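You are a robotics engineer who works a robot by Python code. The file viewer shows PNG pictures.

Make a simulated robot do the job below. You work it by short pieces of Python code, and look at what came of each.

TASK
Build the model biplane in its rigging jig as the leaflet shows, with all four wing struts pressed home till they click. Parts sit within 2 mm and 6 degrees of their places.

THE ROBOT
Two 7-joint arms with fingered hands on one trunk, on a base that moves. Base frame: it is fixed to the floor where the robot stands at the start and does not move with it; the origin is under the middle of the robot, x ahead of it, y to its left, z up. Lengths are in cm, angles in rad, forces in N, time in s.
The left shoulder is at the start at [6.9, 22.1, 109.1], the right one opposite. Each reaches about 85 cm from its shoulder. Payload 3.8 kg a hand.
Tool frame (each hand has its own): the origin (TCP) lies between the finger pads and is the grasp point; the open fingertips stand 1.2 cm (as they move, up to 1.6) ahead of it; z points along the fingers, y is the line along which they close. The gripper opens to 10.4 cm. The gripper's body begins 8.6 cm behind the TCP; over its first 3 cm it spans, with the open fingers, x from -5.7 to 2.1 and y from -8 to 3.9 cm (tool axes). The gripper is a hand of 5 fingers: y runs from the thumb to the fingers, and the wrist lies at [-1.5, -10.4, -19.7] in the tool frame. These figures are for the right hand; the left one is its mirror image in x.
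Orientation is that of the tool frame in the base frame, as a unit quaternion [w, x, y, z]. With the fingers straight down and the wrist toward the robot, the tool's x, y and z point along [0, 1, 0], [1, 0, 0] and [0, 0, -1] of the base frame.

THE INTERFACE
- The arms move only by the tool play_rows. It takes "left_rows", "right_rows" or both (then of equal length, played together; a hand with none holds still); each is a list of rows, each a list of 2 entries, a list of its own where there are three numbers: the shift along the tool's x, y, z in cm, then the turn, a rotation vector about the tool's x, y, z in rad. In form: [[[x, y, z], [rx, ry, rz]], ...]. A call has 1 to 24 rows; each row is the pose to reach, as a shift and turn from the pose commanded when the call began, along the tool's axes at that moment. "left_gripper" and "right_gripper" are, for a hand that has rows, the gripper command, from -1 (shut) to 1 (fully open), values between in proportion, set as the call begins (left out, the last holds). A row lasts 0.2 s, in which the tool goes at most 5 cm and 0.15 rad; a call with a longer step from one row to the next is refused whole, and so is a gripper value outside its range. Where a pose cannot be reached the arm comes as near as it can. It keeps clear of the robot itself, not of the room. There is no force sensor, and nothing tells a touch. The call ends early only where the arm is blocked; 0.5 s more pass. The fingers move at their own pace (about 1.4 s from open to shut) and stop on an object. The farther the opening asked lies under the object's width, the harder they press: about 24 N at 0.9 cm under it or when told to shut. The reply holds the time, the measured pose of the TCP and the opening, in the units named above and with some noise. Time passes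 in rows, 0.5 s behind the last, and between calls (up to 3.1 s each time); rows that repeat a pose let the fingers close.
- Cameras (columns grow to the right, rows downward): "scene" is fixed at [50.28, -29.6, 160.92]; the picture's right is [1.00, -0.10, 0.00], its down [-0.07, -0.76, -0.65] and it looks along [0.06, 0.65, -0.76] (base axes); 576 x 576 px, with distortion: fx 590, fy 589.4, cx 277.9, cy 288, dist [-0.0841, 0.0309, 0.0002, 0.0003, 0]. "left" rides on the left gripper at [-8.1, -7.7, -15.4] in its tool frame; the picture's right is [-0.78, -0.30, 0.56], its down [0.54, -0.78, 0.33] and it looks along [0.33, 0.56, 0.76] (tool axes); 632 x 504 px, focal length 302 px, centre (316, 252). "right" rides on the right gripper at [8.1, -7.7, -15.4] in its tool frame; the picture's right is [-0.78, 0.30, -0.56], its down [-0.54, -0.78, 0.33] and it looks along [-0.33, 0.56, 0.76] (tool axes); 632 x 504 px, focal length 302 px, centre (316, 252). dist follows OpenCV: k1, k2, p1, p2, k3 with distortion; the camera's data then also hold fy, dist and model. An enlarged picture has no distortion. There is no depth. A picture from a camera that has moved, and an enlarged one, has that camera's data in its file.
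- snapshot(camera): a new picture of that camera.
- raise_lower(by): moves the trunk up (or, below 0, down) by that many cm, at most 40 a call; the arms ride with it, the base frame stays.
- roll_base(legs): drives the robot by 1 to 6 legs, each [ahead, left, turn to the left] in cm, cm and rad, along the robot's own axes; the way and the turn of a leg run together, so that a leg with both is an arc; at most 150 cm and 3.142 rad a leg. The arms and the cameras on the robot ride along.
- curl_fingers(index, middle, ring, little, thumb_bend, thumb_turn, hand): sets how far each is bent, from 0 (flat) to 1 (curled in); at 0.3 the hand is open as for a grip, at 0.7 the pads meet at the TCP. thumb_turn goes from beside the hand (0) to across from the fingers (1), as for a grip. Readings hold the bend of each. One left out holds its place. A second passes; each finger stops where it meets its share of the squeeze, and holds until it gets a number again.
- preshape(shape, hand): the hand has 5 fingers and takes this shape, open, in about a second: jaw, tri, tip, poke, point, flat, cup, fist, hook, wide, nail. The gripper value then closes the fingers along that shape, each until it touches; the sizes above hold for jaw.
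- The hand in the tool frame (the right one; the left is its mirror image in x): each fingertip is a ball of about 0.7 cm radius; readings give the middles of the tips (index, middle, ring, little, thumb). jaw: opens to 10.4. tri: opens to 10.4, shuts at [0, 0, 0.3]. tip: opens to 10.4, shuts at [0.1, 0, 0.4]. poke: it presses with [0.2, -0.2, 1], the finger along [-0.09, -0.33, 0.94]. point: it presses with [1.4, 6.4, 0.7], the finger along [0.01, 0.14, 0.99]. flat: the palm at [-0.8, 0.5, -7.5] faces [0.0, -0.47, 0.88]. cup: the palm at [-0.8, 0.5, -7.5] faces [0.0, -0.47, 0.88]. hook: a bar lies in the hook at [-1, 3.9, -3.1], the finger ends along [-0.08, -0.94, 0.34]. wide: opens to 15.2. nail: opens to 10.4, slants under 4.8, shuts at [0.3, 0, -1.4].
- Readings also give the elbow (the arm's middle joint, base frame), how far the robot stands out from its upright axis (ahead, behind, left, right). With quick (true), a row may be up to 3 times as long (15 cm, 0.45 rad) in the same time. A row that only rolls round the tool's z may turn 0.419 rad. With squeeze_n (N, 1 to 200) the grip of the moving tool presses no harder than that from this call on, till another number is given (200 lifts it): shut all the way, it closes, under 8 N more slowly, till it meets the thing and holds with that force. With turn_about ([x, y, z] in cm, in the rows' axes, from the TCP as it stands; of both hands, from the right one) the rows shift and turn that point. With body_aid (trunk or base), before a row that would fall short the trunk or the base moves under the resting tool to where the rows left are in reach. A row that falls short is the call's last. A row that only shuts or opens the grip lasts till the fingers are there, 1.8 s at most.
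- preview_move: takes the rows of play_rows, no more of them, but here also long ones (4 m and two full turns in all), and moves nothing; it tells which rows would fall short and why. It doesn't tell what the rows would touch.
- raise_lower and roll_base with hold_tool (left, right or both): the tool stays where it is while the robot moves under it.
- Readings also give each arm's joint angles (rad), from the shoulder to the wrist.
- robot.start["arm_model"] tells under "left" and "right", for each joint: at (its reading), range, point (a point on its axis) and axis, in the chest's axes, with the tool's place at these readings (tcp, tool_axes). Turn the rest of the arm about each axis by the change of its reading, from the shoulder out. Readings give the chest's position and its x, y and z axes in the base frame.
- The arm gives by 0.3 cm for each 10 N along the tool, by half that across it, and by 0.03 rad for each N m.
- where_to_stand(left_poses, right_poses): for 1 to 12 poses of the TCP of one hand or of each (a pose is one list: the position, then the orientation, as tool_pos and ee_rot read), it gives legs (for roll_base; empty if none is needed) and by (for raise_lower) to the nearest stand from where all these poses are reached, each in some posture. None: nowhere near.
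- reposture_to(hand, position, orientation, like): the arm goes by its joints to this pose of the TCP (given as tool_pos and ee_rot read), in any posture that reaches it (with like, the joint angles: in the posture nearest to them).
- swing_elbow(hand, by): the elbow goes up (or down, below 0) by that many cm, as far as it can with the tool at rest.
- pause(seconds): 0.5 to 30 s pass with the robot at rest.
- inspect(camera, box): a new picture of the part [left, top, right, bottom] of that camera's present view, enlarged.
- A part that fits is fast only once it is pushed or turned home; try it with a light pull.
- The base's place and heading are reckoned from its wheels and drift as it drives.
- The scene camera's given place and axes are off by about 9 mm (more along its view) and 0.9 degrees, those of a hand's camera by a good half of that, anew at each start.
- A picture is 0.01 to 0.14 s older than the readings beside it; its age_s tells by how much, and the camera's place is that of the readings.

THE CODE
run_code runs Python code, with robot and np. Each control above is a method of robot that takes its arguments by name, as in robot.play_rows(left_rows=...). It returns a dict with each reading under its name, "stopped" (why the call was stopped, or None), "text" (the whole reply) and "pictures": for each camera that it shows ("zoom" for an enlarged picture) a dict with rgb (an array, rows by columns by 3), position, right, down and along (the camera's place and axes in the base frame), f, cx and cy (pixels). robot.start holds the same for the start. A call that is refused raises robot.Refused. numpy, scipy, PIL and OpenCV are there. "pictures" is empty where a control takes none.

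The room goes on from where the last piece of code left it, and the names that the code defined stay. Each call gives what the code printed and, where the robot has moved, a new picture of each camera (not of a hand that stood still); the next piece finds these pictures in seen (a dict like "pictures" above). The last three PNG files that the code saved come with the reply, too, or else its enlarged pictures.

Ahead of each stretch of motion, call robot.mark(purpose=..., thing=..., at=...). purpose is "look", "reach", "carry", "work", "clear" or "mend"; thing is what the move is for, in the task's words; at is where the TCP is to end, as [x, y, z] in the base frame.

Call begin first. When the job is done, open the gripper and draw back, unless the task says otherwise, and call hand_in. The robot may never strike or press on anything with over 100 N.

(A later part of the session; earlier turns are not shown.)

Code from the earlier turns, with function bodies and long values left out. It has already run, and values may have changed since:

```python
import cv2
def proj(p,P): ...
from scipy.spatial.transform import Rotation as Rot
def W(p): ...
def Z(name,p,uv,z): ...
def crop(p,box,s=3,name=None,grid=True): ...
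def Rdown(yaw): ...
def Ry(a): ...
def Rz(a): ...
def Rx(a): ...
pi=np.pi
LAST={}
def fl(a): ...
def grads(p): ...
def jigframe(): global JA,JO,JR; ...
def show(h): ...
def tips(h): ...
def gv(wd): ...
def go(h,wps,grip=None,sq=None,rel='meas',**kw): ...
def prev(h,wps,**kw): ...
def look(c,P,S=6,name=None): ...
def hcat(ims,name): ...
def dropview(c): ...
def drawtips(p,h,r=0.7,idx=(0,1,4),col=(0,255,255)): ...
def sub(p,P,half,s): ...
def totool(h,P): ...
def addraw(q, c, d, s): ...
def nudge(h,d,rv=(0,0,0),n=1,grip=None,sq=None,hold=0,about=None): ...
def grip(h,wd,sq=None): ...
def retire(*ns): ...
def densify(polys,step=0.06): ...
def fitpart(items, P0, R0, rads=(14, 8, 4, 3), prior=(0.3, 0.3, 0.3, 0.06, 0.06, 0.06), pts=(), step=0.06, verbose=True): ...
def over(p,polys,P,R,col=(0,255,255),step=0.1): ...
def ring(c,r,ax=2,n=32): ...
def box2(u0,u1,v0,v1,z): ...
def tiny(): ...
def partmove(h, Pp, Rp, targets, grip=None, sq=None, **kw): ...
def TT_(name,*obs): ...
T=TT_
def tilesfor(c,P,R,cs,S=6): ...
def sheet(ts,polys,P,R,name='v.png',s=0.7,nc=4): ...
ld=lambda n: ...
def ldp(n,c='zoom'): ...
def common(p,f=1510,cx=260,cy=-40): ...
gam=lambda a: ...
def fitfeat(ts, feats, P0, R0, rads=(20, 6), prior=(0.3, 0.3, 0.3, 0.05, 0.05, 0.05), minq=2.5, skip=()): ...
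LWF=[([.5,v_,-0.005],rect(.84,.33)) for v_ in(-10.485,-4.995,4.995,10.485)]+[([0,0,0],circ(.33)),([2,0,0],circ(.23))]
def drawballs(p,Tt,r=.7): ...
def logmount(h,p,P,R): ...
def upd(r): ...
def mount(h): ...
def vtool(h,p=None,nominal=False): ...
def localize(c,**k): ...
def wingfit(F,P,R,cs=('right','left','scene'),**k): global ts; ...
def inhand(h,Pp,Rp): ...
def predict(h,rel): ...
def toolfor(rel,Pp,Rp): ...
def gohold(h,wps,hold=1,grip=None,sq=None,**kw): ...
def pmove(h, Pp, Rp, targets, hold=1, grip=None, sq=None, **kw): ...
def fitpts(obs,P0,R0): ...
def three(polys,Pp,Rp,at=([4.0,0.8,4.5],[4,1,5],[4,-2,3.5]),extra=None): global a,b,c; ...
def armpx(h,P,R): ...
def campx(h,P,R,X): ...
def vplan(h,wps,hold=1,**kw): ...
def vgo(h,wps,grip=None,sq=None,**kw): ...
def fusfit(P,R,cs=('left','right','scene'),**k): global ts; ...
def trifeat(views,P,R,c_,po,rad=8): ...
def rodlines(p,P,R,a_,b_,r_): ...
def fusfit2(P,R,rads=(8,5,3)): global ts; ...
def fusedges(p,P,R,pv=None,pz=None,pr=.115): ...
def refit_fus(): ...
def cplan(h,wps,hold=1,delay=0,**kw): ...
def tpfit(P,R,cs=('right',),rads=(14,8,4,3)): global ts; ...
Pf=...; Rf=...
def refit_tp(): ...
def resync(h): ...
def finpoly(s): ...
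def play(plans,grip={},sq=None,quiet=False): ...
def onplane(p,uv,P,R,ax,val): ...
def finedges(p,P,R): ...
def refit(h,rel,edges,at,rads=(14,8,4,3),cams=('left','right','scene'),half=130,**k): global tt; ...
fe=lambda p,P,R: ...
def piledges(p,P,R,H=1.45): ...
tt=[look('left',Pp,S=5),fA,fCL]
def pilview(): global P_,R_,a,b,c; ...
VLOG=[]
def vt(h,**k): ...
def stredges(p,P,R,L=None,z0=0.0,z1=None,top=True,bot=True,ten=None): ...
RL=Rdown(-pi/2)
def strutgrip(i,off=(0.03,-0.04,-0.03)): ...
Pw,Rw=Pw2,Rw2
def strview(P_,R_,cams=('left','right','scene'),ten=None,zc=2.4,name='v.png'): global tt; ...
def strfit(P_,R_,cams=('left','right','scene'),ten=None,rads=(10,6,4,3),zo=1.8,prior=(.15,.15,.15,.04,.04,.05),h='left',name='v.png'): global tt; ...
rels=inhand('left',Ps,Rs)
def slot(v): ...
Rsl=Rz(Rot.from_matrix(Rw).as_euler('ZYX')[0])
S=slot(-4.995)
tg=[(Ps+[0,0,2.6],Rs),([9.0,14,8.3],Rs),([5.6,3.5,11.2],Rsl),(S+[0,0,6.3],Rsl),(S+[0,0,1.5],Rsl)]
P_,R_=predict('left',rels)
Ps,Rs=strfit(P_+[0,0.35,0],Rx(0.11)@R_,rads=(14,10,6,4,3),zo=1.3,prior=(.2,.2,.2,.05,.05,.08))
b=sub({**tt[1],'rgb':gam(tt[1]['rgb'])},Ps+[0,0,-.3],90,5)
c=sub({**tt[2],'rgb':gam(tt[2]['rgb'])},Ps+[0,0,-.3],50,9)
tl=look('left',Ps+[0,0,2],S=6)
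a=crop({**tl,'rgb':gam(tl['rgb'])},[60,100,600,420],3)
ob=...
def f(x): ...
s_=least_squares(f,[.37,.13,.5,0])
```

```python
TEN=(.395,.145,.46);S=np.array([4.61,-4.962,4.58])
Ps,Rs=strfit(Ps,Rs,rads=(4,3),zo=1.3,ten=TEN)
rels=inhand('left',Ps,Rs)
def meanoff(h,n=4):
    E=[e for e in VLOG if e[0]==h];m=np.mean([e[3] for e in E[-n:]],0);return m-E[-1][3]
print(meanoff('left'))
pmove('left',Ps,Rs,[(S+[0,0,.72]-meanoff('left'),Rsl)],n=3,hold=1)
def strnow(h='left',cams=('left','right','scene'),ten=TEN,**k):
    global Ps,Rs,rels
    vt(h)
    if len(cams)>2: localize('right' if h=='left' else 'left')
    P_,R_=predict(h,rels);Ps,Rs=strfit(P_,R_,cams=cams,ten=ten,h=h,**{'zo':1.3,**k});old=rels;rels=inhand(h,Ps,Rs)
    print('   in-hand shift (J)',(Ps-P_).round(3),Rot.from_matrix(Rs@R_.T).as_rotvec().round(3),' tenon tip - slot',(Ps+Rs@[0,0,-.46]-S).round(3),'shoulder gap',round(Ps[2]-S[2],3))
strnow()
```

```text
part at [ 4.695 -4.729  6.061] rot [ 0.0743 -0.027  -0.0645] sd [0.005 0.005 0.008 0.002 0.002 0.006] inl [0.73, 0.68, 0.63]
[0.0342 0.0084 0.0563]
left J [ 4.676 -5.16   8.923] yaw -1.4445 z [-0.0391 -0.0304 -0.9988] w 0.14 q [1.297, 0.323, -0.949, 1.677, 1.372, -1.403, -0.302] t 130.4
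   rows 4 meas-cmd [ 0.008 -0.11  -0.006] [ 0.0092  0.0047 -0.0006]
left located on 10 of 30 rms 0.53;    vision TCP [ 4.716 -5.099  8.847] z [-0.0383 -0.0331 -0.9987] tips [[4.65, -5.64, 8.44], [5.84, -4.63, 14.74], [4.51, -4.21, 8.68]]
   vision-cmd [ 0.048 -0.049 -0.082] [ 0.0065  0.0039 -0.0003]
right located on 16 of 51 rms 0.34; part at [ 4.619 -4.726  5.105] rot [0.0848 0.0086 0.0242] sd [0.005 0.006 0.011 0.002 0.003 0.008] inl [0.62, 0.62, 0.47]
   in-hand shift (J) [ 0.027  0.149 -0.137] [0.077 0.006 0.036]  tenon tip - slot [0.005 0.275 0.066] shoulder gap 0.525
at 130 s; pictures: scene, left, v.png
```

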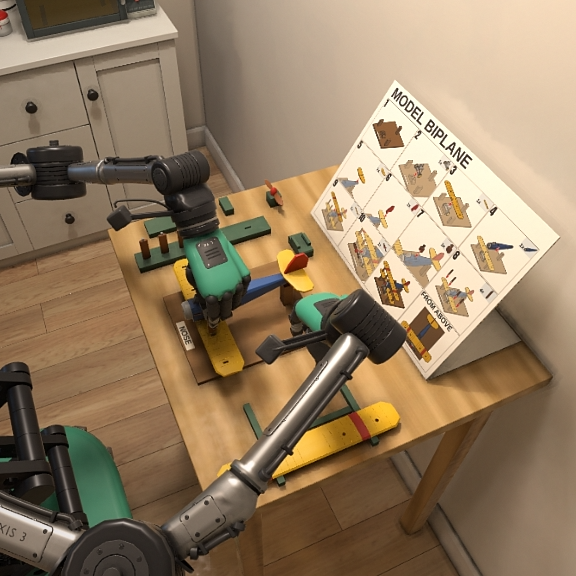

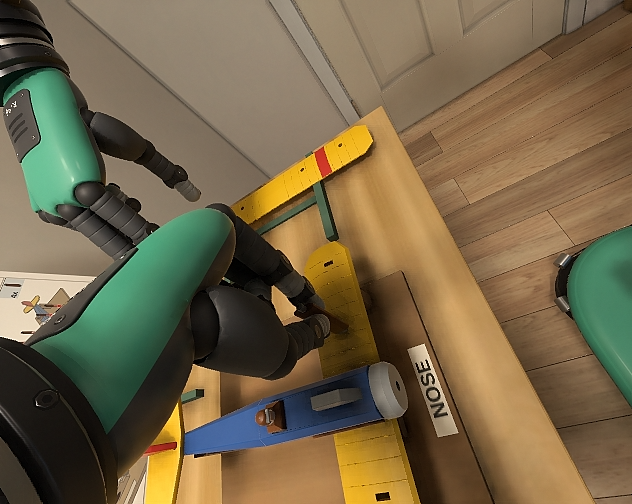

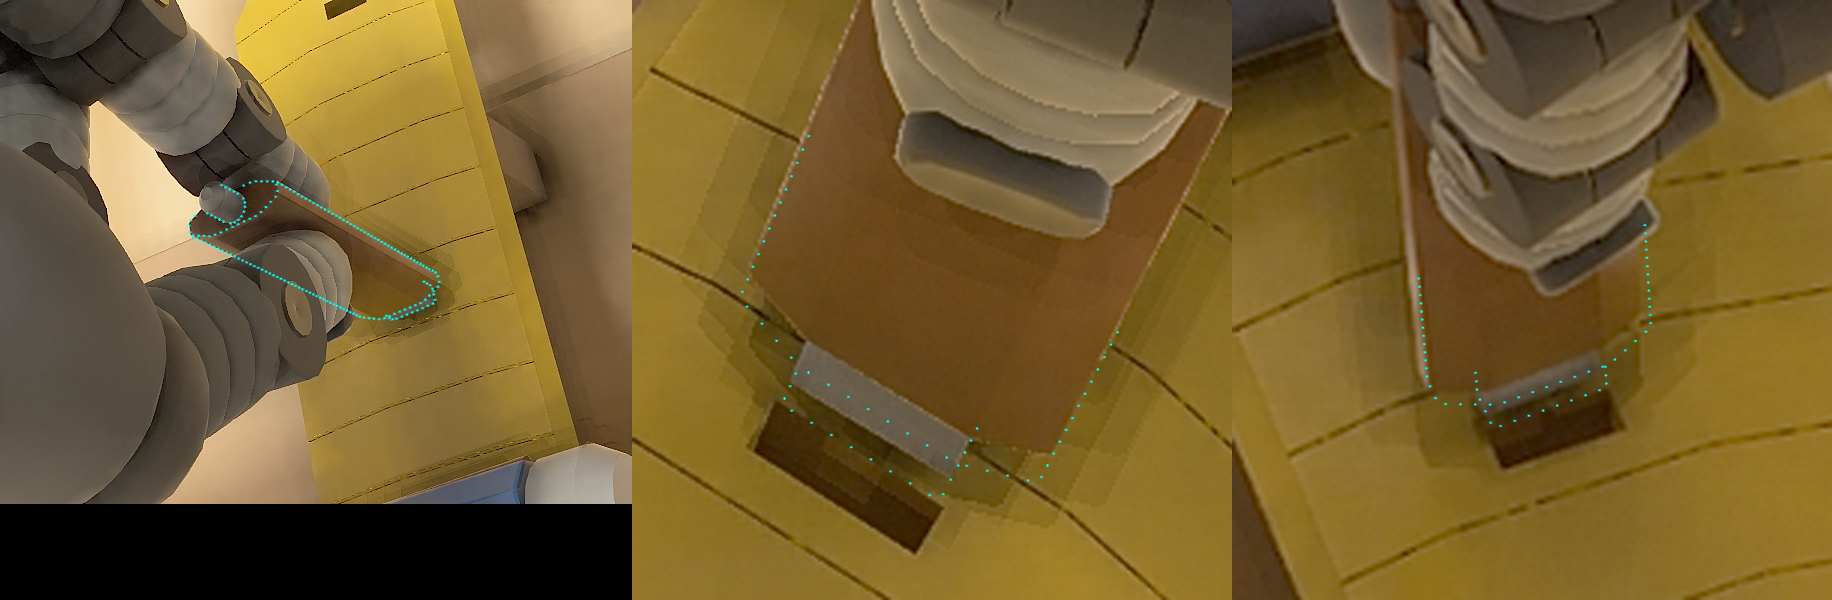

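```python
def edgescore(items,P,R,step=0.06):
    tot=[]
    for p,pl in items:
        X,Tn=densify(pl,step);gx,gy=grads(p);uv=proj(p,JO+(P+X@R.T)@JR.T);t=proj(p,JO+(P+(X+Tn*.01)@R.T)@JR.T)-uv;t/=np.linalg.norm(t,axis=1)[:,None];n=np.stack([-t[:,1],t[:,0]],1)
        g=uv.astype(np.float32)[:,None];GX=cv2.remap(gx,g[...,0],g[...,1],cv2.INTER_LINEAR)[:,0];GY=cv2.remap(gy,g[...,0],g[...,1],cv2.INTER_LINEAR)[:,0]
        s=np.maximum(np.linalg.norm(GX*n[:,:1]+GY*n[:,1:],axis=1)-np.linalg.norm(GX*t[:,:1]+GY*t[:,1:],axis=1),0);tot.append(np.minimum(s/0.06,1).mean())
    return tot
def strfit(P_,R_,cams=('left','right','scene'),ten=None,zo=1.3,h='left',name='v.png',rolls=(-.06,-.03,0,.03,.06,.1),dzs=(0,),pitches=(0,),gz=3.3,bot=True,rads=(6,4,3),prior=(.15,.15,.15,.04,.04,.05)):
    global tt
    tt=[look(c_,P_+R_@[0,0,2.4 if c_==h else 1.2],S=4.5 if c_==h else 6) for c_ in cams]
    ed=lambda t,c_,P,R: stredges(t,P,R,ten=ten,bot=bot) if c_==h else stredges(t,P,R,z1=zo,top=False,ten=ten,bot=bot)
    best=[];G_=P_+R_@[0,0,gz]
    for ro in rolls:
      for pt in pitches:
        for dz in dzs:
            Q=Ry(pt)@Rx(ro);P0=G_+Q@(P_-G_)+[0,0,dz];R0=Q@R_;it=[(t,ed(t,c_,P0,R0)) for t,c_ in zip(tt,cams)]
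            P,R=fitpart(it,P0,R0,rads=rads,prior=prior,verbose=False);best.append((np.sum(edgescore(it,P,R)),P,R))
    best.sort(key=lambda x:-x[0]);_,P,R=best[0]
    P,R=fitpart([(t,ed(t,c_,P,R)) for t,c_ in zip(tt,cams)],P,R,rads=(3,2),prior=prior)
    ims=[]
    for t,c_ in zip(tt,cams):
        q={**t,'rgb':gam(t['rgb'])}
        if c_!=h: q=sub(q,P+R@[0,0,.3],*{'scene':(60,5)}.get(c_,(100,3)))
        ims.append(over(over(q,ed(t,c_,P,R),P,R),[box2(-.425,.425,-.172,.172,0)],S,Rsl,col=(255,0,255),step=0.05))
    hcat(ims,name);return P,R
Ps,Rs=strfit(Ps+[0,0.03,0.13],Rs,ten=TEN,rolls=(-.02,0,.02),dzs=(-.05,0,.05));rels=inhand('left',Ps,Rs);print(rels[0].round(3),Rot.from_matrix(RL@rels[1]).as_rotvec().round(3),LAST['left_fingertips'])
print('tenon tip - slot',(Ps+Rs@[0,0,-.46]-S).round(3))
```

```text
part at [ 4.598 -4.682  5.235] rot [ 0.0818 -0.0064  0.0374] sd [0.005 0.005 0.009 0.002 0.002 0.007] inl [0.7, 0.82, 0.81]
[ 0.087 -0.529  3.598] [ 0.111 -0.052 -0.087] [[-0.12, 0.52, 0.43], [0.92, -0.16, -5.94], [2.46, -0.41, -6.49], [3.73, -0.6, -7.01], [-0.09, -0.91, 0.15]]
tenon tip - slot [-0.009  0.317  0.196]
at 130 s; pictures: v.png
```

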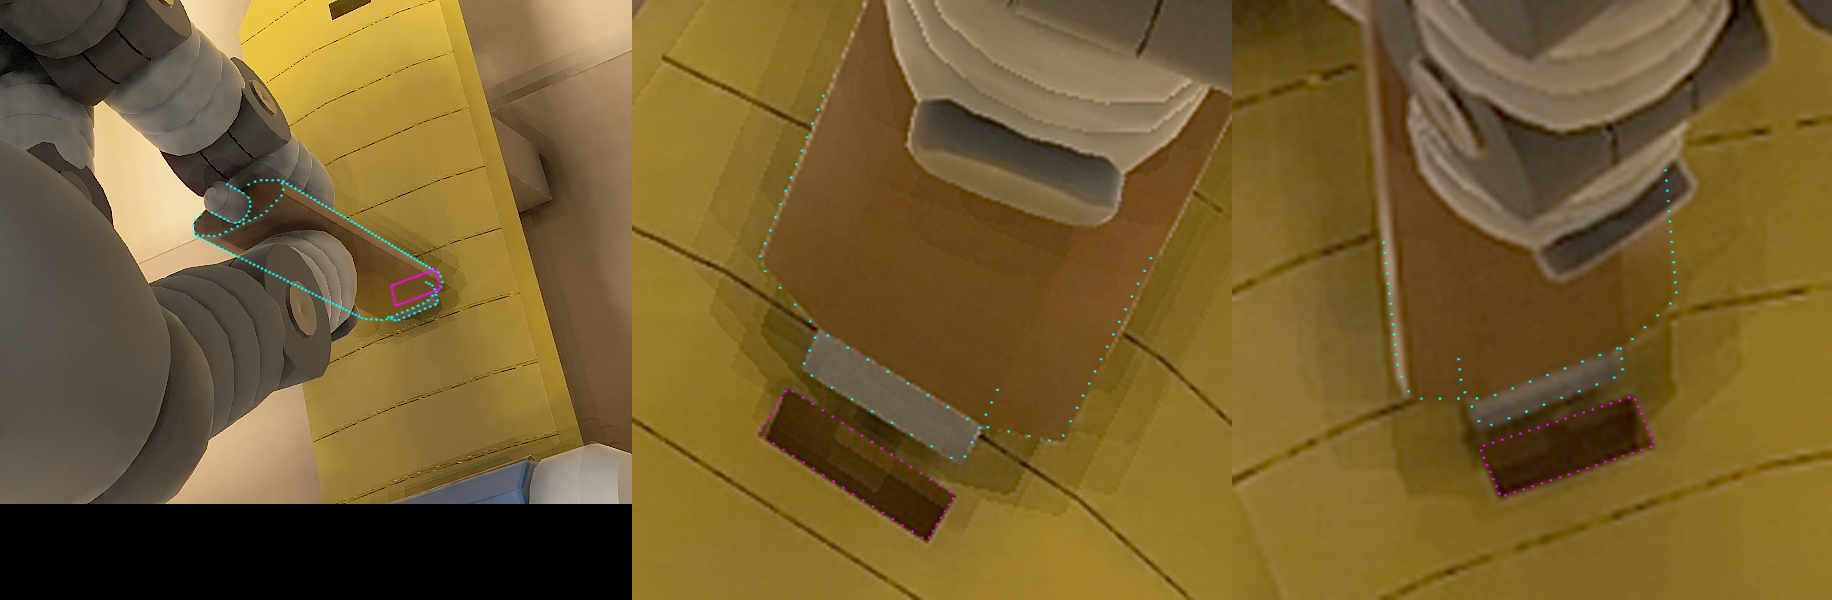

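```python
upd(robot.pause(seconds=1.0));print(LAST['clock'],LAST['left_fingertips'],LAST['left_grip_width'])
def strnow(h='left',cams=('left','right','scene'),ten=TEN,**k):
    global Ps,Rs,rels
    vt(h)
    if len(cams)>2: localize('right' if h=='left' else 'left')
    P_,R_=predict(h,rels);Ps,Rs=strfit(P_,R_,cams=cams,ten=ten,h=h,**k);rels=inhand(h,Ps,Rs)
    print('   in-hand',rels[0].round(3),Rot.from_matrix((RL if h=='left' else Rdown(pi/2))@rels[1]).as_rotvec().round(3),'shift (J)',(Ps-P_).round(3),Rot.from_matrix(Rs@R_.T).as_rotvec().round(3),'\n   tenon tip - slot',(Ps+Rs@[0,0,-.46]-S).round(3),'shoulder gap',round(Ps[2]-S[2],3),'tips',np.array(LAST[h+'_fingertips'])[[0,4]].tolist())
strnow()
```

```text
131.4 [[-0.12, 0.52, 0.43], [0.92, -0.16, -5.94], [2.46, -0.41, -6.49], [3.73, -0.6, -7.01], [-0.09, -0.91, 0.15]] 0.14
left located on 9 of 30 rms 0.28;    vision TCP [ 4.691 -5.111  8.815] z [-0.0395 -0.0325 -0.9987] tips [[4.62, -5.66, 8.4], [5.82, -4.65, 14.7], [4.48, -4.22, 8.64]]
   vision-cmd [ 0.023 -0.062 -0.114] [ 0.0071  0.005  -0.0012]
right located on 17 of 51 rms 0.4; part at [ 4.562 -4.69   5.21 ] rot [ 0.0822 -0.0047  0.0361] sd [0.005 0.005 0.008 0.002 0.002 0.007] inl [0.71, 0.83, 0.86]
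   in-hand [ 0.08  -0.532  3.592] [ 0.111 -0.052 -0.087] shift (J) [-0.007  0.003  0.006] [-0.     0.001 -0.   ] 
   tenon tip - slot [-0.046  0.31   0.171] shoulder gap 0.63 tips [[-0.12, 0.52, 0.43], [-0.09, -0.91, 0.15]]
at 131 s; pictures: scene, v.png
```

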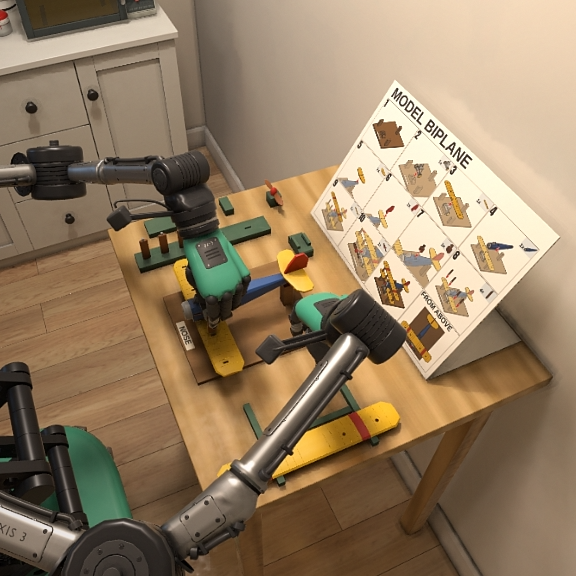

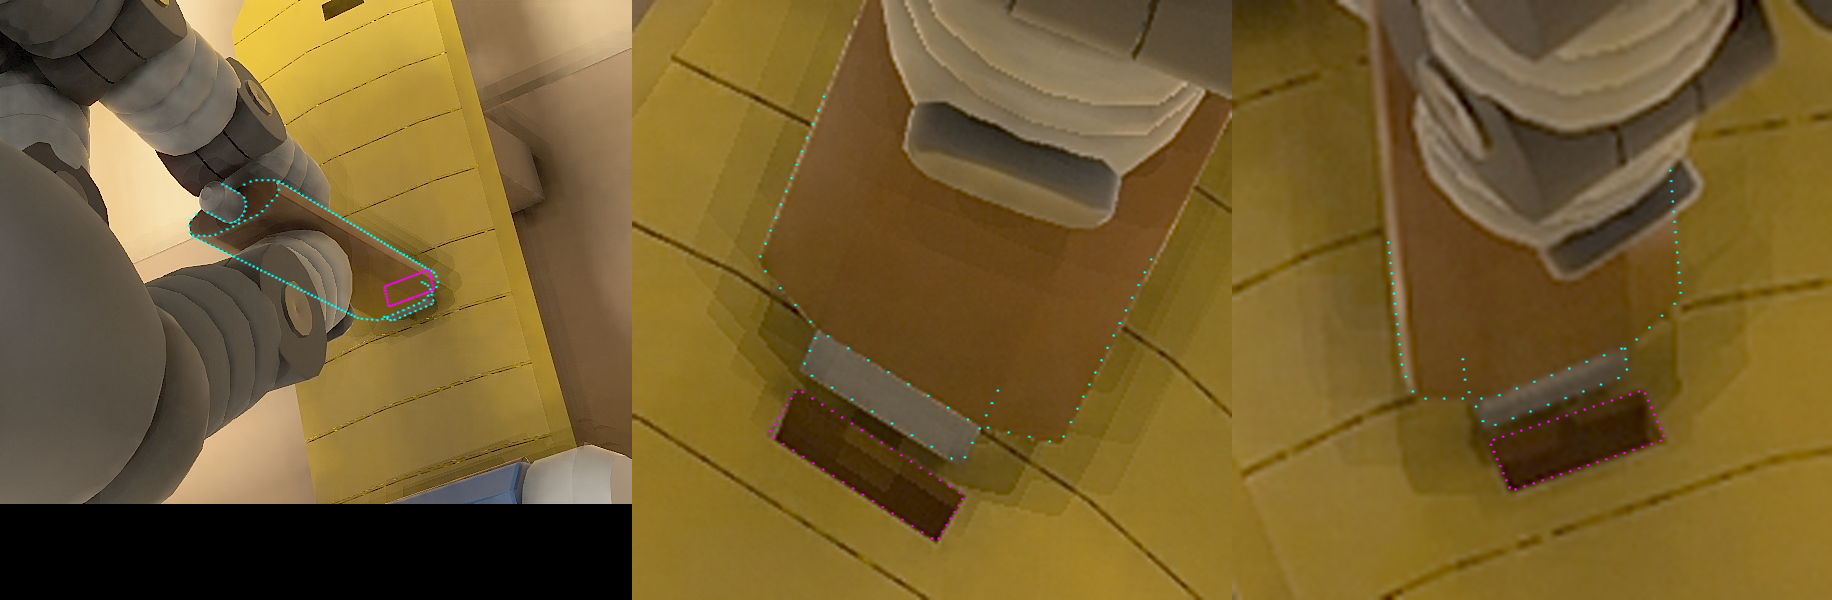

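```python
mo=meanoff('left',5);print(mo)
pmove('left',Ps,Rs,[(Ps+[0,-0.05,.22],Rx(-0.02)@Rs),(S+[0,0,.78]-mo,Rsl)],n=3,hold=1,blend=0.1)
strnow()
```

```text
[ 0.0399 -0.0227  0.0846]
left J [ 4.754 -4.922  8.813] yaw -1.488 z [-0.0519 -0.1144 -0.9921] w 0.14 q [1.25, 0.34, -0.906, 1.674, 1.429, -1.365, -0.391] t 132.3
   rows 4 meas-cmd [ 0.073  0.084 -0.204] [0.0051 0.0093 0.0031]
left located on 11 of 30 rms 0.59;    vision TCP [ 4.736 -5.029  8.829] z [-0.0475 -0.1117 -0.9926] tips [[4.64, -5.6, 8.46], [5.92, -4.14, 14.66], [4.56, -4.15, 8.59]]
   vision-cmd [ 0.055 -0.022 -0.188] [0.008  0.0051 0.0052]
right located on 17 of 52 rms 0.42; part at [ 4.596 -4.898  5.197] rot [ 0.0014  0.0017 -0.0094] sd [0.004 0.005 0.008 0.002 0.002 0.007] inl [0.67, 0.78, 0.93]
   in-hand [ 0.075 -0.531  3.597] [ 0.112 -0.05  -0.091] shift (J) [-0.005 -0.002 -0.005] [ 0.001  0.002 -0.003] 
   tenon tip - slot [-0.015  0.064  0.157] shoulder gap 0.617 tips [[-0.12, 0.52, 0.43], [-0.09, -0.91, 0.15]]
at 132 s; pictures: scene, left, v.png
```

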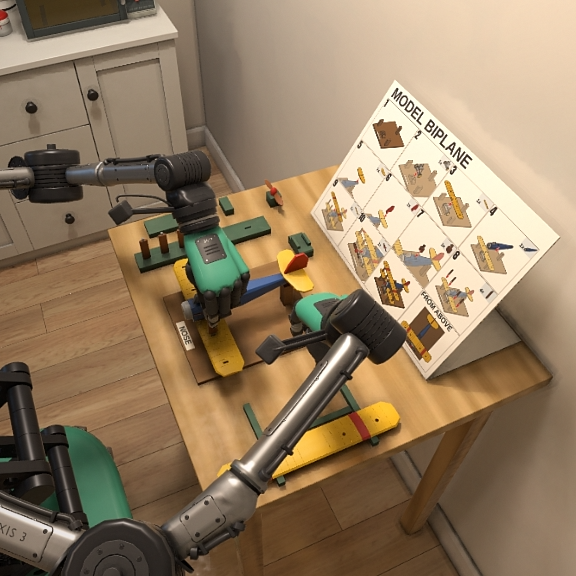

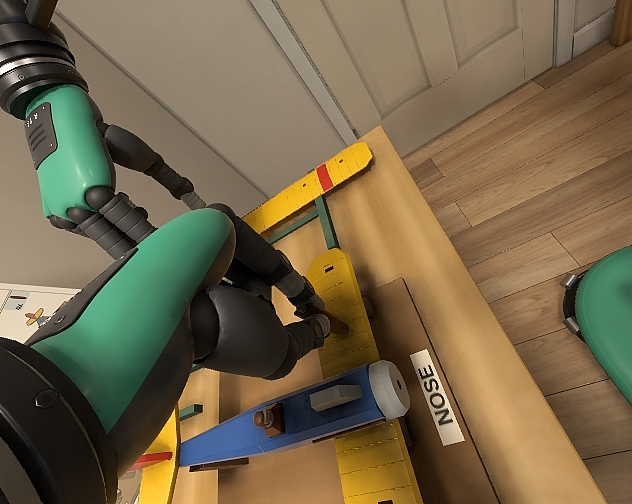

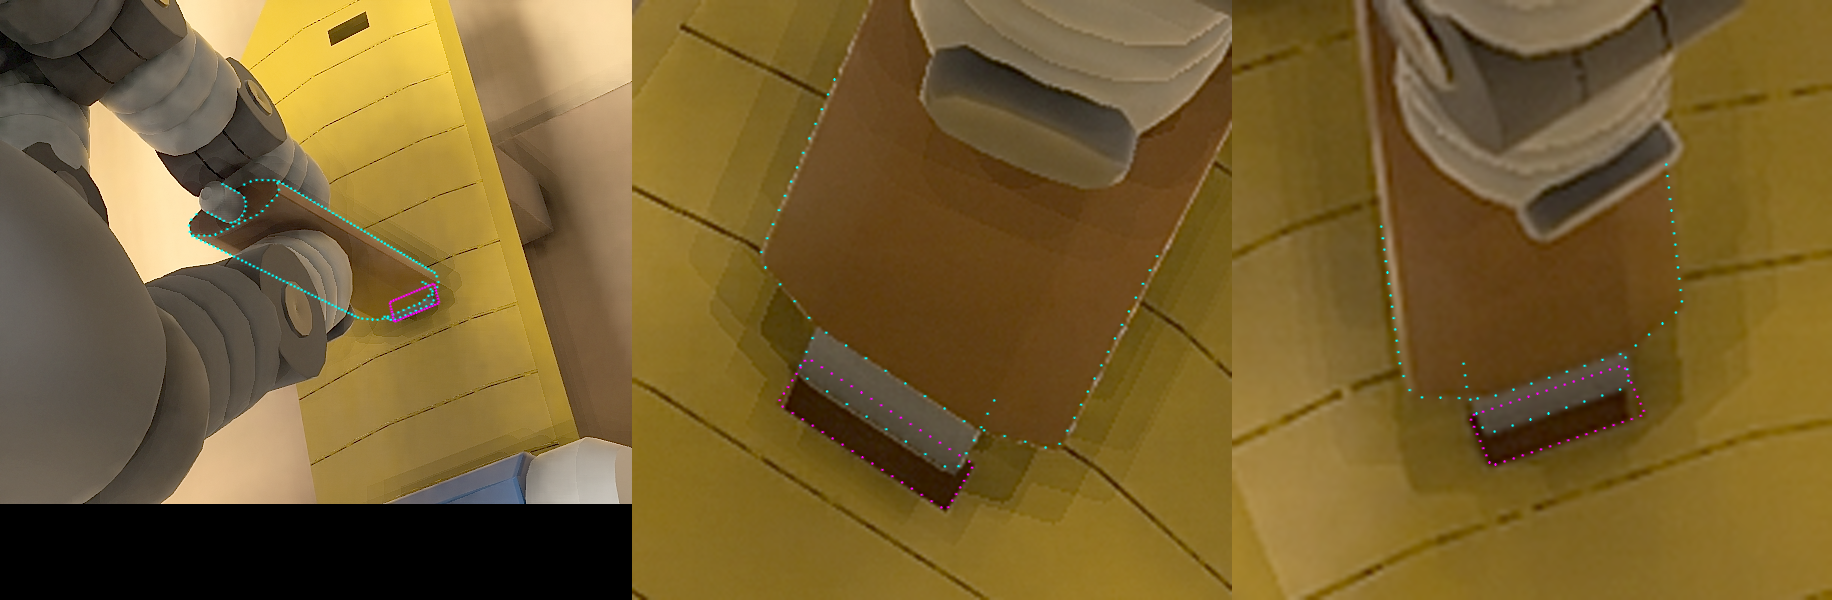

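```python
def meanoff(h,n=5,lever=4.0):
    E=[e for e in VLOG if e[0]==h];m=np.mean([e[3] for e in E[-n:]],0);mr=np.mean([e[4] for e in E[-n:]],0)
    return m-E[-1][3]+np.cross(mr-E[-1][4],[0,0,-lever])
mo=meanoff('left');print(mo)
pmove('left',Ps,Rs,[(S+[0,0,.66]-mo*.8,Rsl),(S+[0,0,.22]-mo*.8,Rsl)],n=4,hold=1,blend=0.05)
strnow(ten=None,dzs=(0,.15,.3),rolls=(-.03,0,.03))
```

```text
[ 0.0018 -0.0624  0.1086]
left J [ 4.837 -5.086  8.353] yaw -1.4967 z [-0.0445 -0.1152 -0.9923] w 0.24 q [1.241, 0.342, -0.909, 1.674, 1.426, -1.356, -0.408] t 133.4
   rows 5 meas-cmd [ 0.147 -0.067 -0.181] [ 0.0054  0.0026 -0.0017]
left located on 11 of 30 rms 0.45;    vision TCP [ 4.769 -5.11   8.422] z [-0.0428 -0.1157 -0.9924] tips [[4.62, -5.66, 8.12], [5.93, -4.2, 14.25], [4.61, -4.23, 8.18]]
   vision-cmd [ 0.079 -0.091 -0.112] [ 0.0049  0.0009 -0.0021]
right located on 17 of 52 rms 0.42; part at [ 4.604 -5.005  4.806] rot [-0.0147  0.0063 -0.024 ] sd [0.005 0.006 0.01  0.002 0.002 0.007] inl [0.75, 0.67, 0.85]
   in-hand [ 0.026 -0.523  3.583] [ 0.101 -0.039 -0.094] shift (J) [-0.048 -0.009  0.017] [-0.012  0.011 -0.004] 
   tenon tip - slot [-0.009 -0.049 -0.234] shoulder gap 0.226 tips [[-0.17, 0.5, 0.37], [-0.09, -0.91, 0.15]]
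at 133 s; pictures: scene, left, v.png
```

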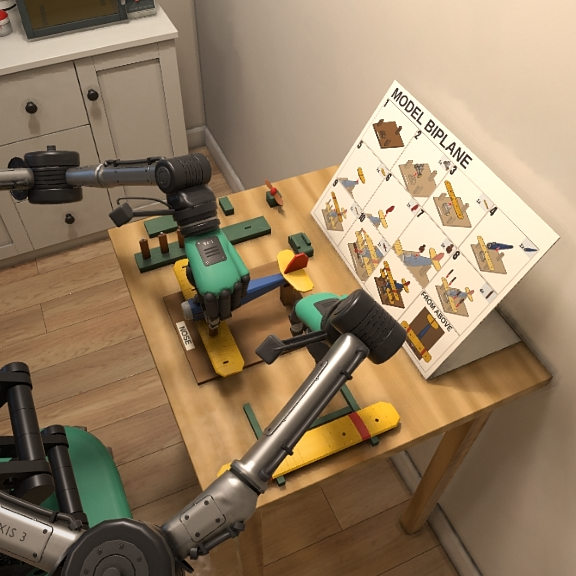

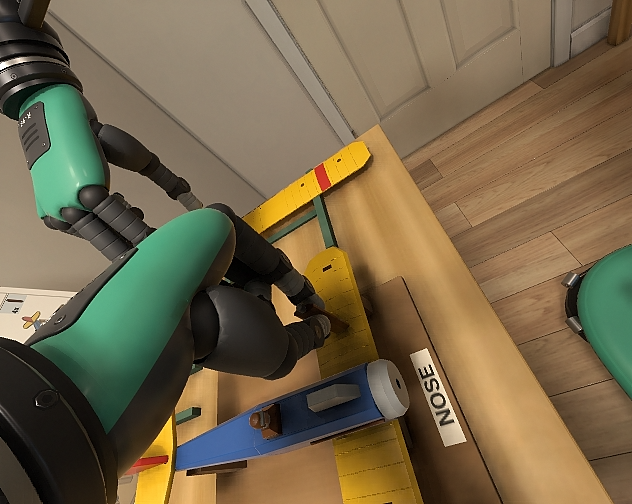

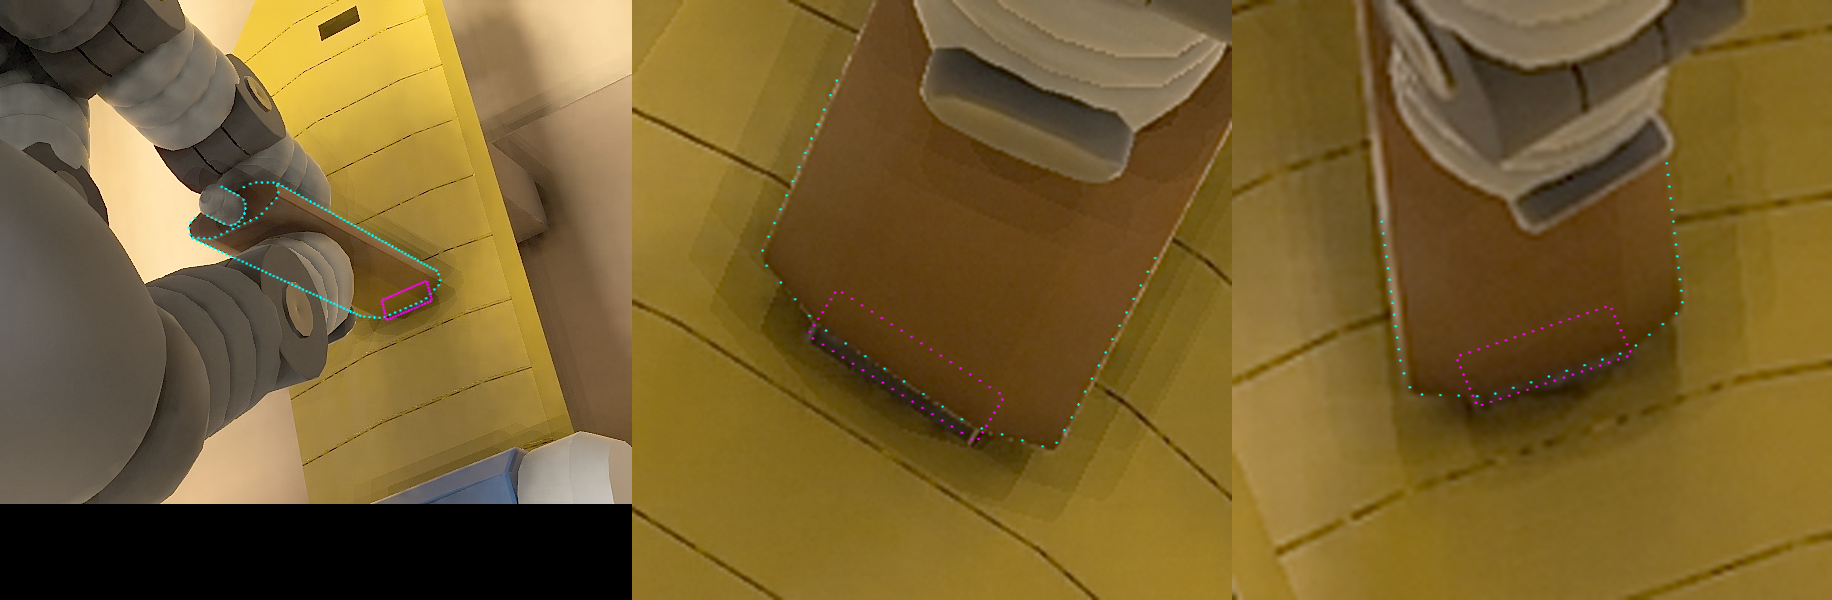

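```python
robot.mark(purpose='work',thing='wing strut (inner right): press home',at=fl(W(toolfor(rels,S,Rsl)[0])))
pmove('left',Ps,Rs,[(S+[0,0,-.25],Rsl)],n=3,hold=1)
strnow(ten=None,dzs=(0,.15,.3),rolls=(-.03,0,.03))
Pw2,Rw2=wingfit(LWF,Pw,Rw)
```

```text
left J [ 4.707 -5.065  8.093] yaw -1.4913 z [-0.0372 -0.1081 -0.9934] w 0.25 q [1.237, 0.344, -0.915, 1.682, 1.41, -1.351, -0.396] t 134.3
   rows 4 meas-cmd [ 0.032 -0.034  0.036] [-0.0019  0.0023 -0.0071]
left located on 11 of 30 rms 0.4;    vision TCP [ 4.716 -5.105  8.161] z [-0.037  -0.1104 -0.9932] tips [[4.57, -5.65, 7.85], [5.84, -4.22, 14.0], [4.55, -4.23, 7.92]]
   vision-cmd [ 0.041 -0.074  0.104] [-0.004   0.0024 -0.0038]
right located on 18 of 52 rms 0.41; part at [ 4.595 -4.963  4.604] rot [-0.0054 -0.0081 -0.0143] sd [0.005 0.006 0.009 0.002 0.002 0.007] inl [0.69, 0.9, 0.88]
   in-hand [ 0.052 -0.531  3.521] [ 0.104 -0.049 -0.095] shift (J) [0.027 0.016 0.06 ] [ 0.003 -0.01  -0.   ] 
   tenon tip - slot [-0.012 -0.003 -0.436] shoulder gap 0.024 tips [[-0.17, 0.5, 0.37], [-0.09, -0.91, 0.15]]
part at [4.157 0.037 4.594] yaw,pitch,roll [-0.0126  0.0046  0.0018] sd [0.012 0.011 0.032 0.002 0.05  0.001]
    3.0:0.2 4.0:0.1 6.2:0.1 6.3:0.1 7.0:0.4
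at 134 s; pictures: scene, v.png
```

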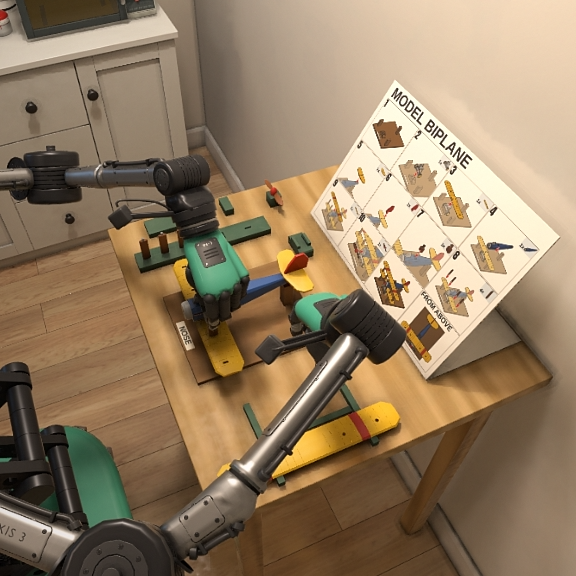

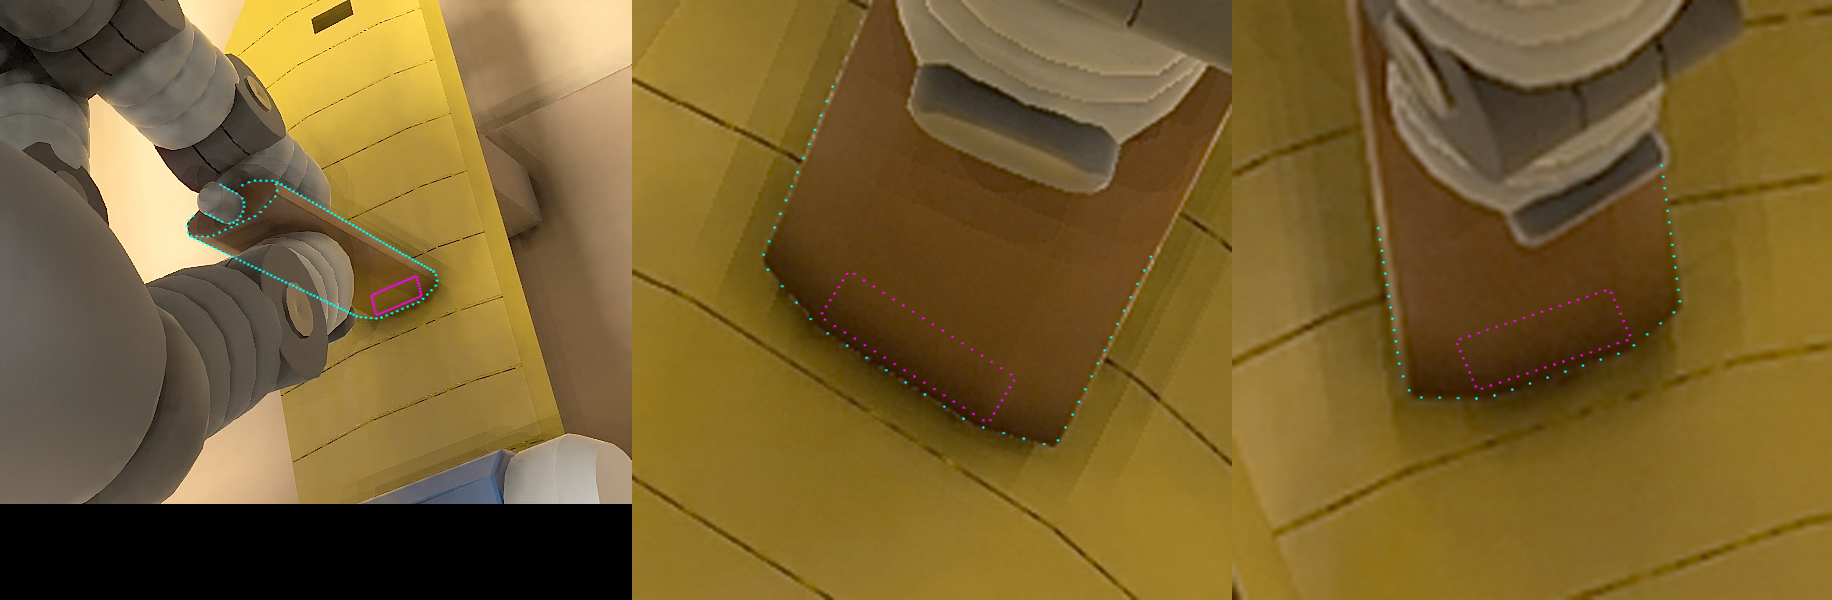

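```python
Pw,Rw=Pw2,Rw2
robot.mark(purpose='work',thing='wing strut (inner right): light pull',at=fl(np.array(LAST['left_tool_pos'])+[0,0,.2]))
nudge('left',[0,0,.42],n=2,hold=1)
strnow(ten=None,dzs=(0,-.1,-.2),rolls=(-.03,0,.03))
Pw2,Rw2=wingfit(LWF,Pw,Rw)
```

```text
left J [ 4.641 -5.011  8.113] yaw -1.4893 z [-0.0408 -0.1057 -0.9936] w 0.25 q [1.241, 0.344, -0.915, 1.682, 1.412, -1.356, -0.393] t 135.0
   rows 3 meas-cmd [-0.033  0.02  -0.364] [ 0.0006  0.0062 -0.0054]
left located on 9 of 30 rms 0.39;    vision TCP [ 4.713 -5.091  8.227] z [-0.0402 -0.1074 -0.9934] tips [[4.57, -5.64, 7.92], [5.86, -4.22, 14.07], [4.54, -4.21, 7.99]]
   vision-cmd [ 0.039 -0.06  -0.25 ] [-0.0011  0.0056 -0.0044]
right located on 17 of 51 rms 0.42; part at [ 4.578 -4.964  4.613] rot [-0.0071 -0.0038 -0.0163] sd [0.005 0.006 0.009 0.002 0.002 0.007] inl [0.7, 0.83, 0.85]
   in-hand [ 0.051 -0.513  3.581] [ 0.099 -0.047 -0.096] shift (J) [-0.002 -0.024 -0.058] [-0.005  0.001 -0.001] 
   tenon tip - slot [-0.03  -0.005 -0.427] shoulder gap 0.033 tips [[-0.17, 0.5, 0.37], [-0.09, -0.91, 0.15]]
part at [4.147 0.036 4.599] yaw,pitch,roll [-0.0134  0.0046  0.0013] sd [0.012 0.011 0.032 0.002 0.05  0.001]
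    3.0:0.2 4.0:0.0 6.2:0.3 6.3:0.2 7.0:0.4
at 135 s; pictures: scene, v.png
```

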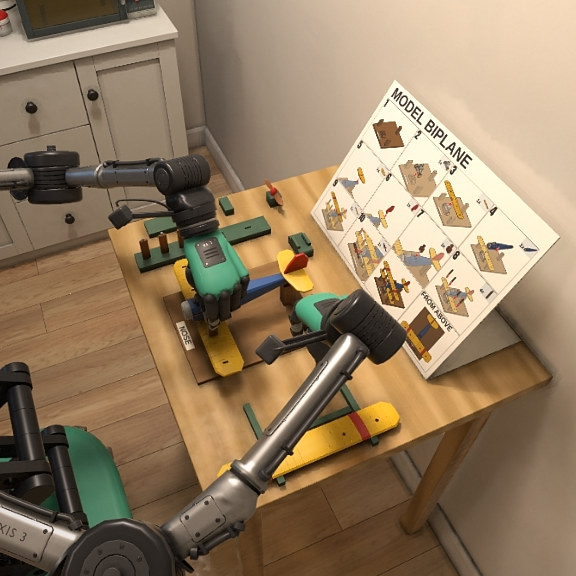

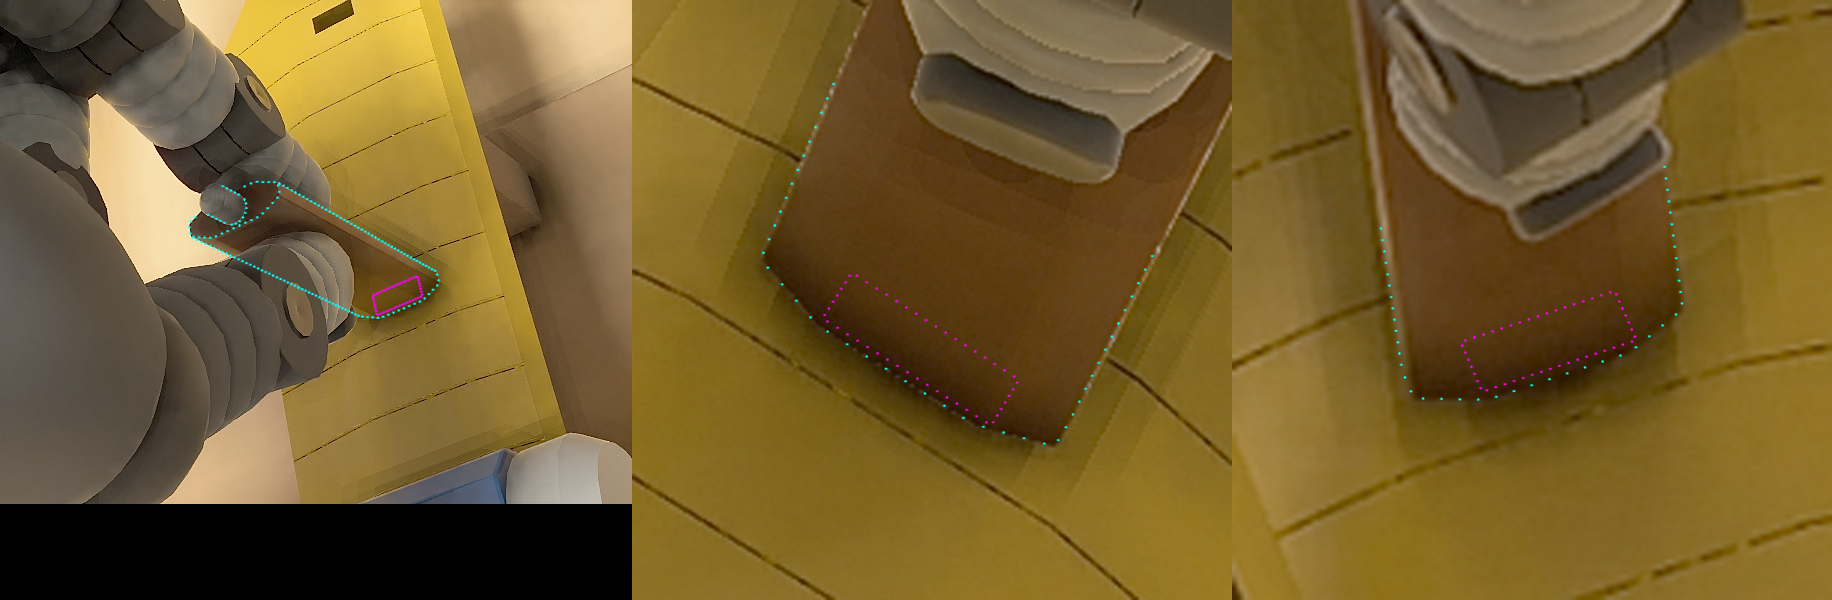

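```python
nudge('left',[0,0,.25],n=2,hold=1)
strnow(ten=None,dzs=(0,-.1,-.2),rolls=(-.03,0,.03))
Pw2,Rw2=wingfit(LWF,Pw,Rw)
```

```text
left J [ 4.673 -5.043  8.403] yaw -1.4852 z [-0.0364 -0.1043 -0.9939] w 0.25 q [1.246, 0.344, -0.913, 1.688, 1.41, -1.36, -0.384] t 135.7
   rows 3 meas-cmd [ 0.    -0.012 -0.324] [ 0.0021  0.0022 -0.0009]
left located on 9 of 30 rms 0.68;    vision TCP [ 4.689 -5.047  8.548] z [-0.0375 -0.1049 -0.9938] tips [[4.55, -5.6, 8.24], [5.81, -4.19, 14.39], [4.52, -4.17, 8.31]]
   vision-cmd [ 0.016 -0.016 -0.179] [ 0.0016  0.0033 -0.0001]
right located on 18 of 52 rms 0.57; part at [ 4.523 -4.977  4.933] rot [-0.0272  0.006  -0.0173] sd [0.005 0.006 0.008 0.002 0.002 0.006] inl [0.76, 0.78, 0.9]
   in-hand [ 0.008 -0.45   3.591] [ 0.077 -0.034 -0.102] shift (J) [-0.038 -0.067 -0.001] [-0.023  0.012 -0.005] 
   tenon tip - slot [-0.09  -0.028 -0.107] shoulder gap 0.353 tips [[-0.17, 0.5, 0.37], [-0.09, -0.91, 0.15]]
part at [4.098 0.012 4.807] yaw,pitch,roll [-0.0149  0.0017 -0.0199] sd [0.013 0.018 0.032 0.003 0.05  0.002]
    4.0:0.2 6.2:0.2 6.3:0.2 7.0:0.5
at 136 s; pictures: scene, left, v.png
```

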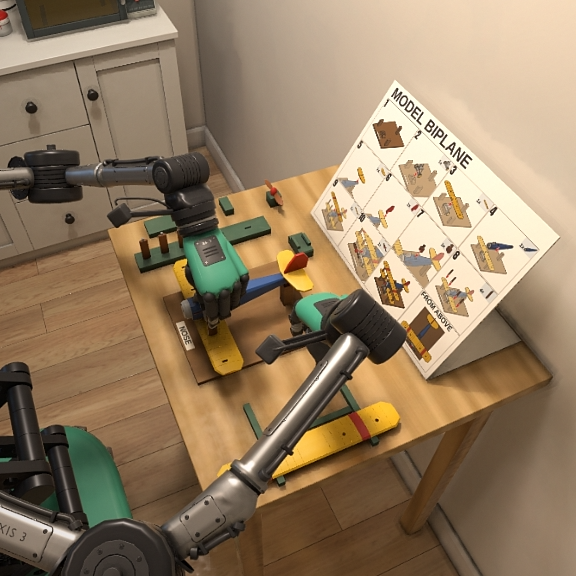

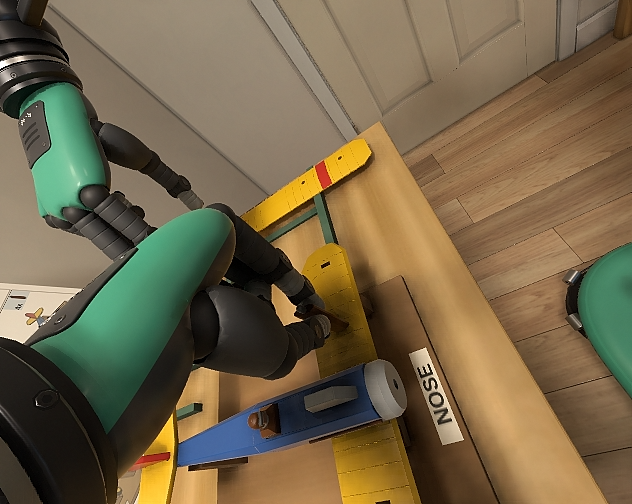

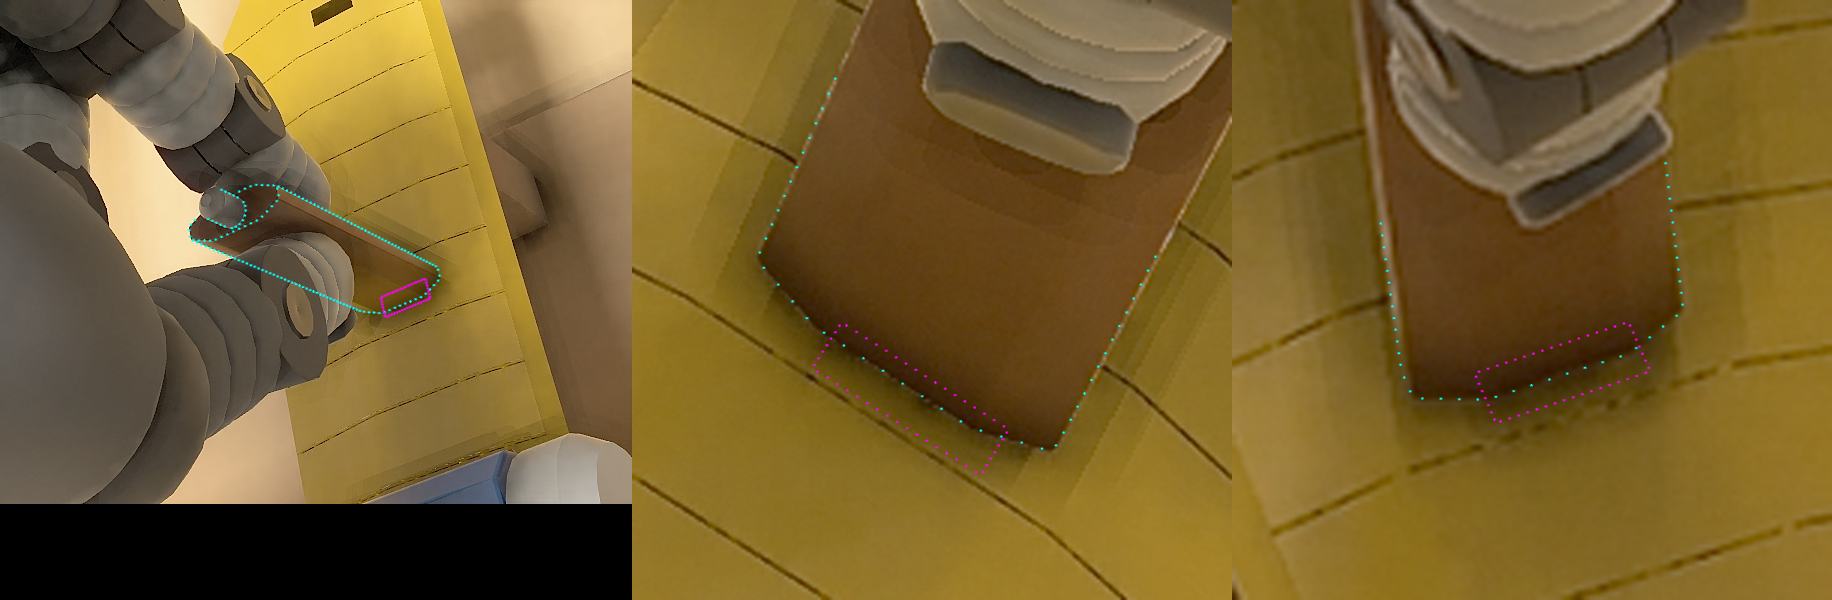

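```python
pmove('left',Ps,Rs,[(np.array([4.63,-4.975,4.6-.12]),Rx(-0.005))],n=3,hold=1)
strnow(ten=None,dzs=(0,.1),rolls=(-.03,0,.03))
Pw2,Rw2=wingfit(LWF,Pw,Rw)
Pf2,Rf2=fusfit2(Pf,Rf)
```

```text
left J [ 4.755 -5.207  8.123] yaw -1.466 z [-0.0271 -0.0835 -0.9961] w 0.25 q [1.253, 0.34, -0.929, 1.689, 1.381, -1.36, -0.356] t 136.6
   rows 4 meas-cmd [-0.006 -0.1   -0.15 ] [0.0016 0.0007 0.0017]
left located on 10 of 30 rms 0.37;    vision TCP [ 4.789 -5.168  8.205] z [-0.0281 -0.0849 -0.996 ] tips [[4.66, -5.71, 7.88], [5.85, -4.41, 14.07], [4.6, -4.29, 7.98]]
   vision-cmd [ 0.028 -0.061 -0.067] [ 0.      0.0014 -0.0013]
right located on 17 of 52 rms 0.41; part at [ 4.663 -5.017  4.609] rot [-0.0054 -0.0077 -0.0002] sd [0.005 0.006 0.009 0.002 0.002 0.006] inl [0.75, 0.89, 0.88]
   in-hand [ 0.02  -0.457  3.573] [ 0.078 -0.04  -0.101] shift (J) [0.012 0.01  0.017] [ 0.001 -0.006  0.001] 
   tenon tip - slot [ 0.056 -0.057 -0.431] shoulder gap 0.029 tips [[-0.17, 0.5, 0.37], [-0.09, -0.91, 0.15]]
part at [ 4.227 -0.021  4.487] yaw,pitch,roll [-0.0059  0.0152 -0.0092] sd [0.014 0.011 0.083 0.006 0.041 0.002]
    2.5:0.1 3.0:0.2 4.0:0.0 6.2:4.8 7.0:0.5
part at [4.251 0.    4.377] rot [-0.0269 -0.0101 -0.0105] sd [0.008 0.003 0.008 0.001 0.001 0.001] inl [0.55, 0.5, 0.37, 0.02, 0.11, 0.48, 0.22, 0.43]
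at 137 s; pictures: scene, left, v.png
```

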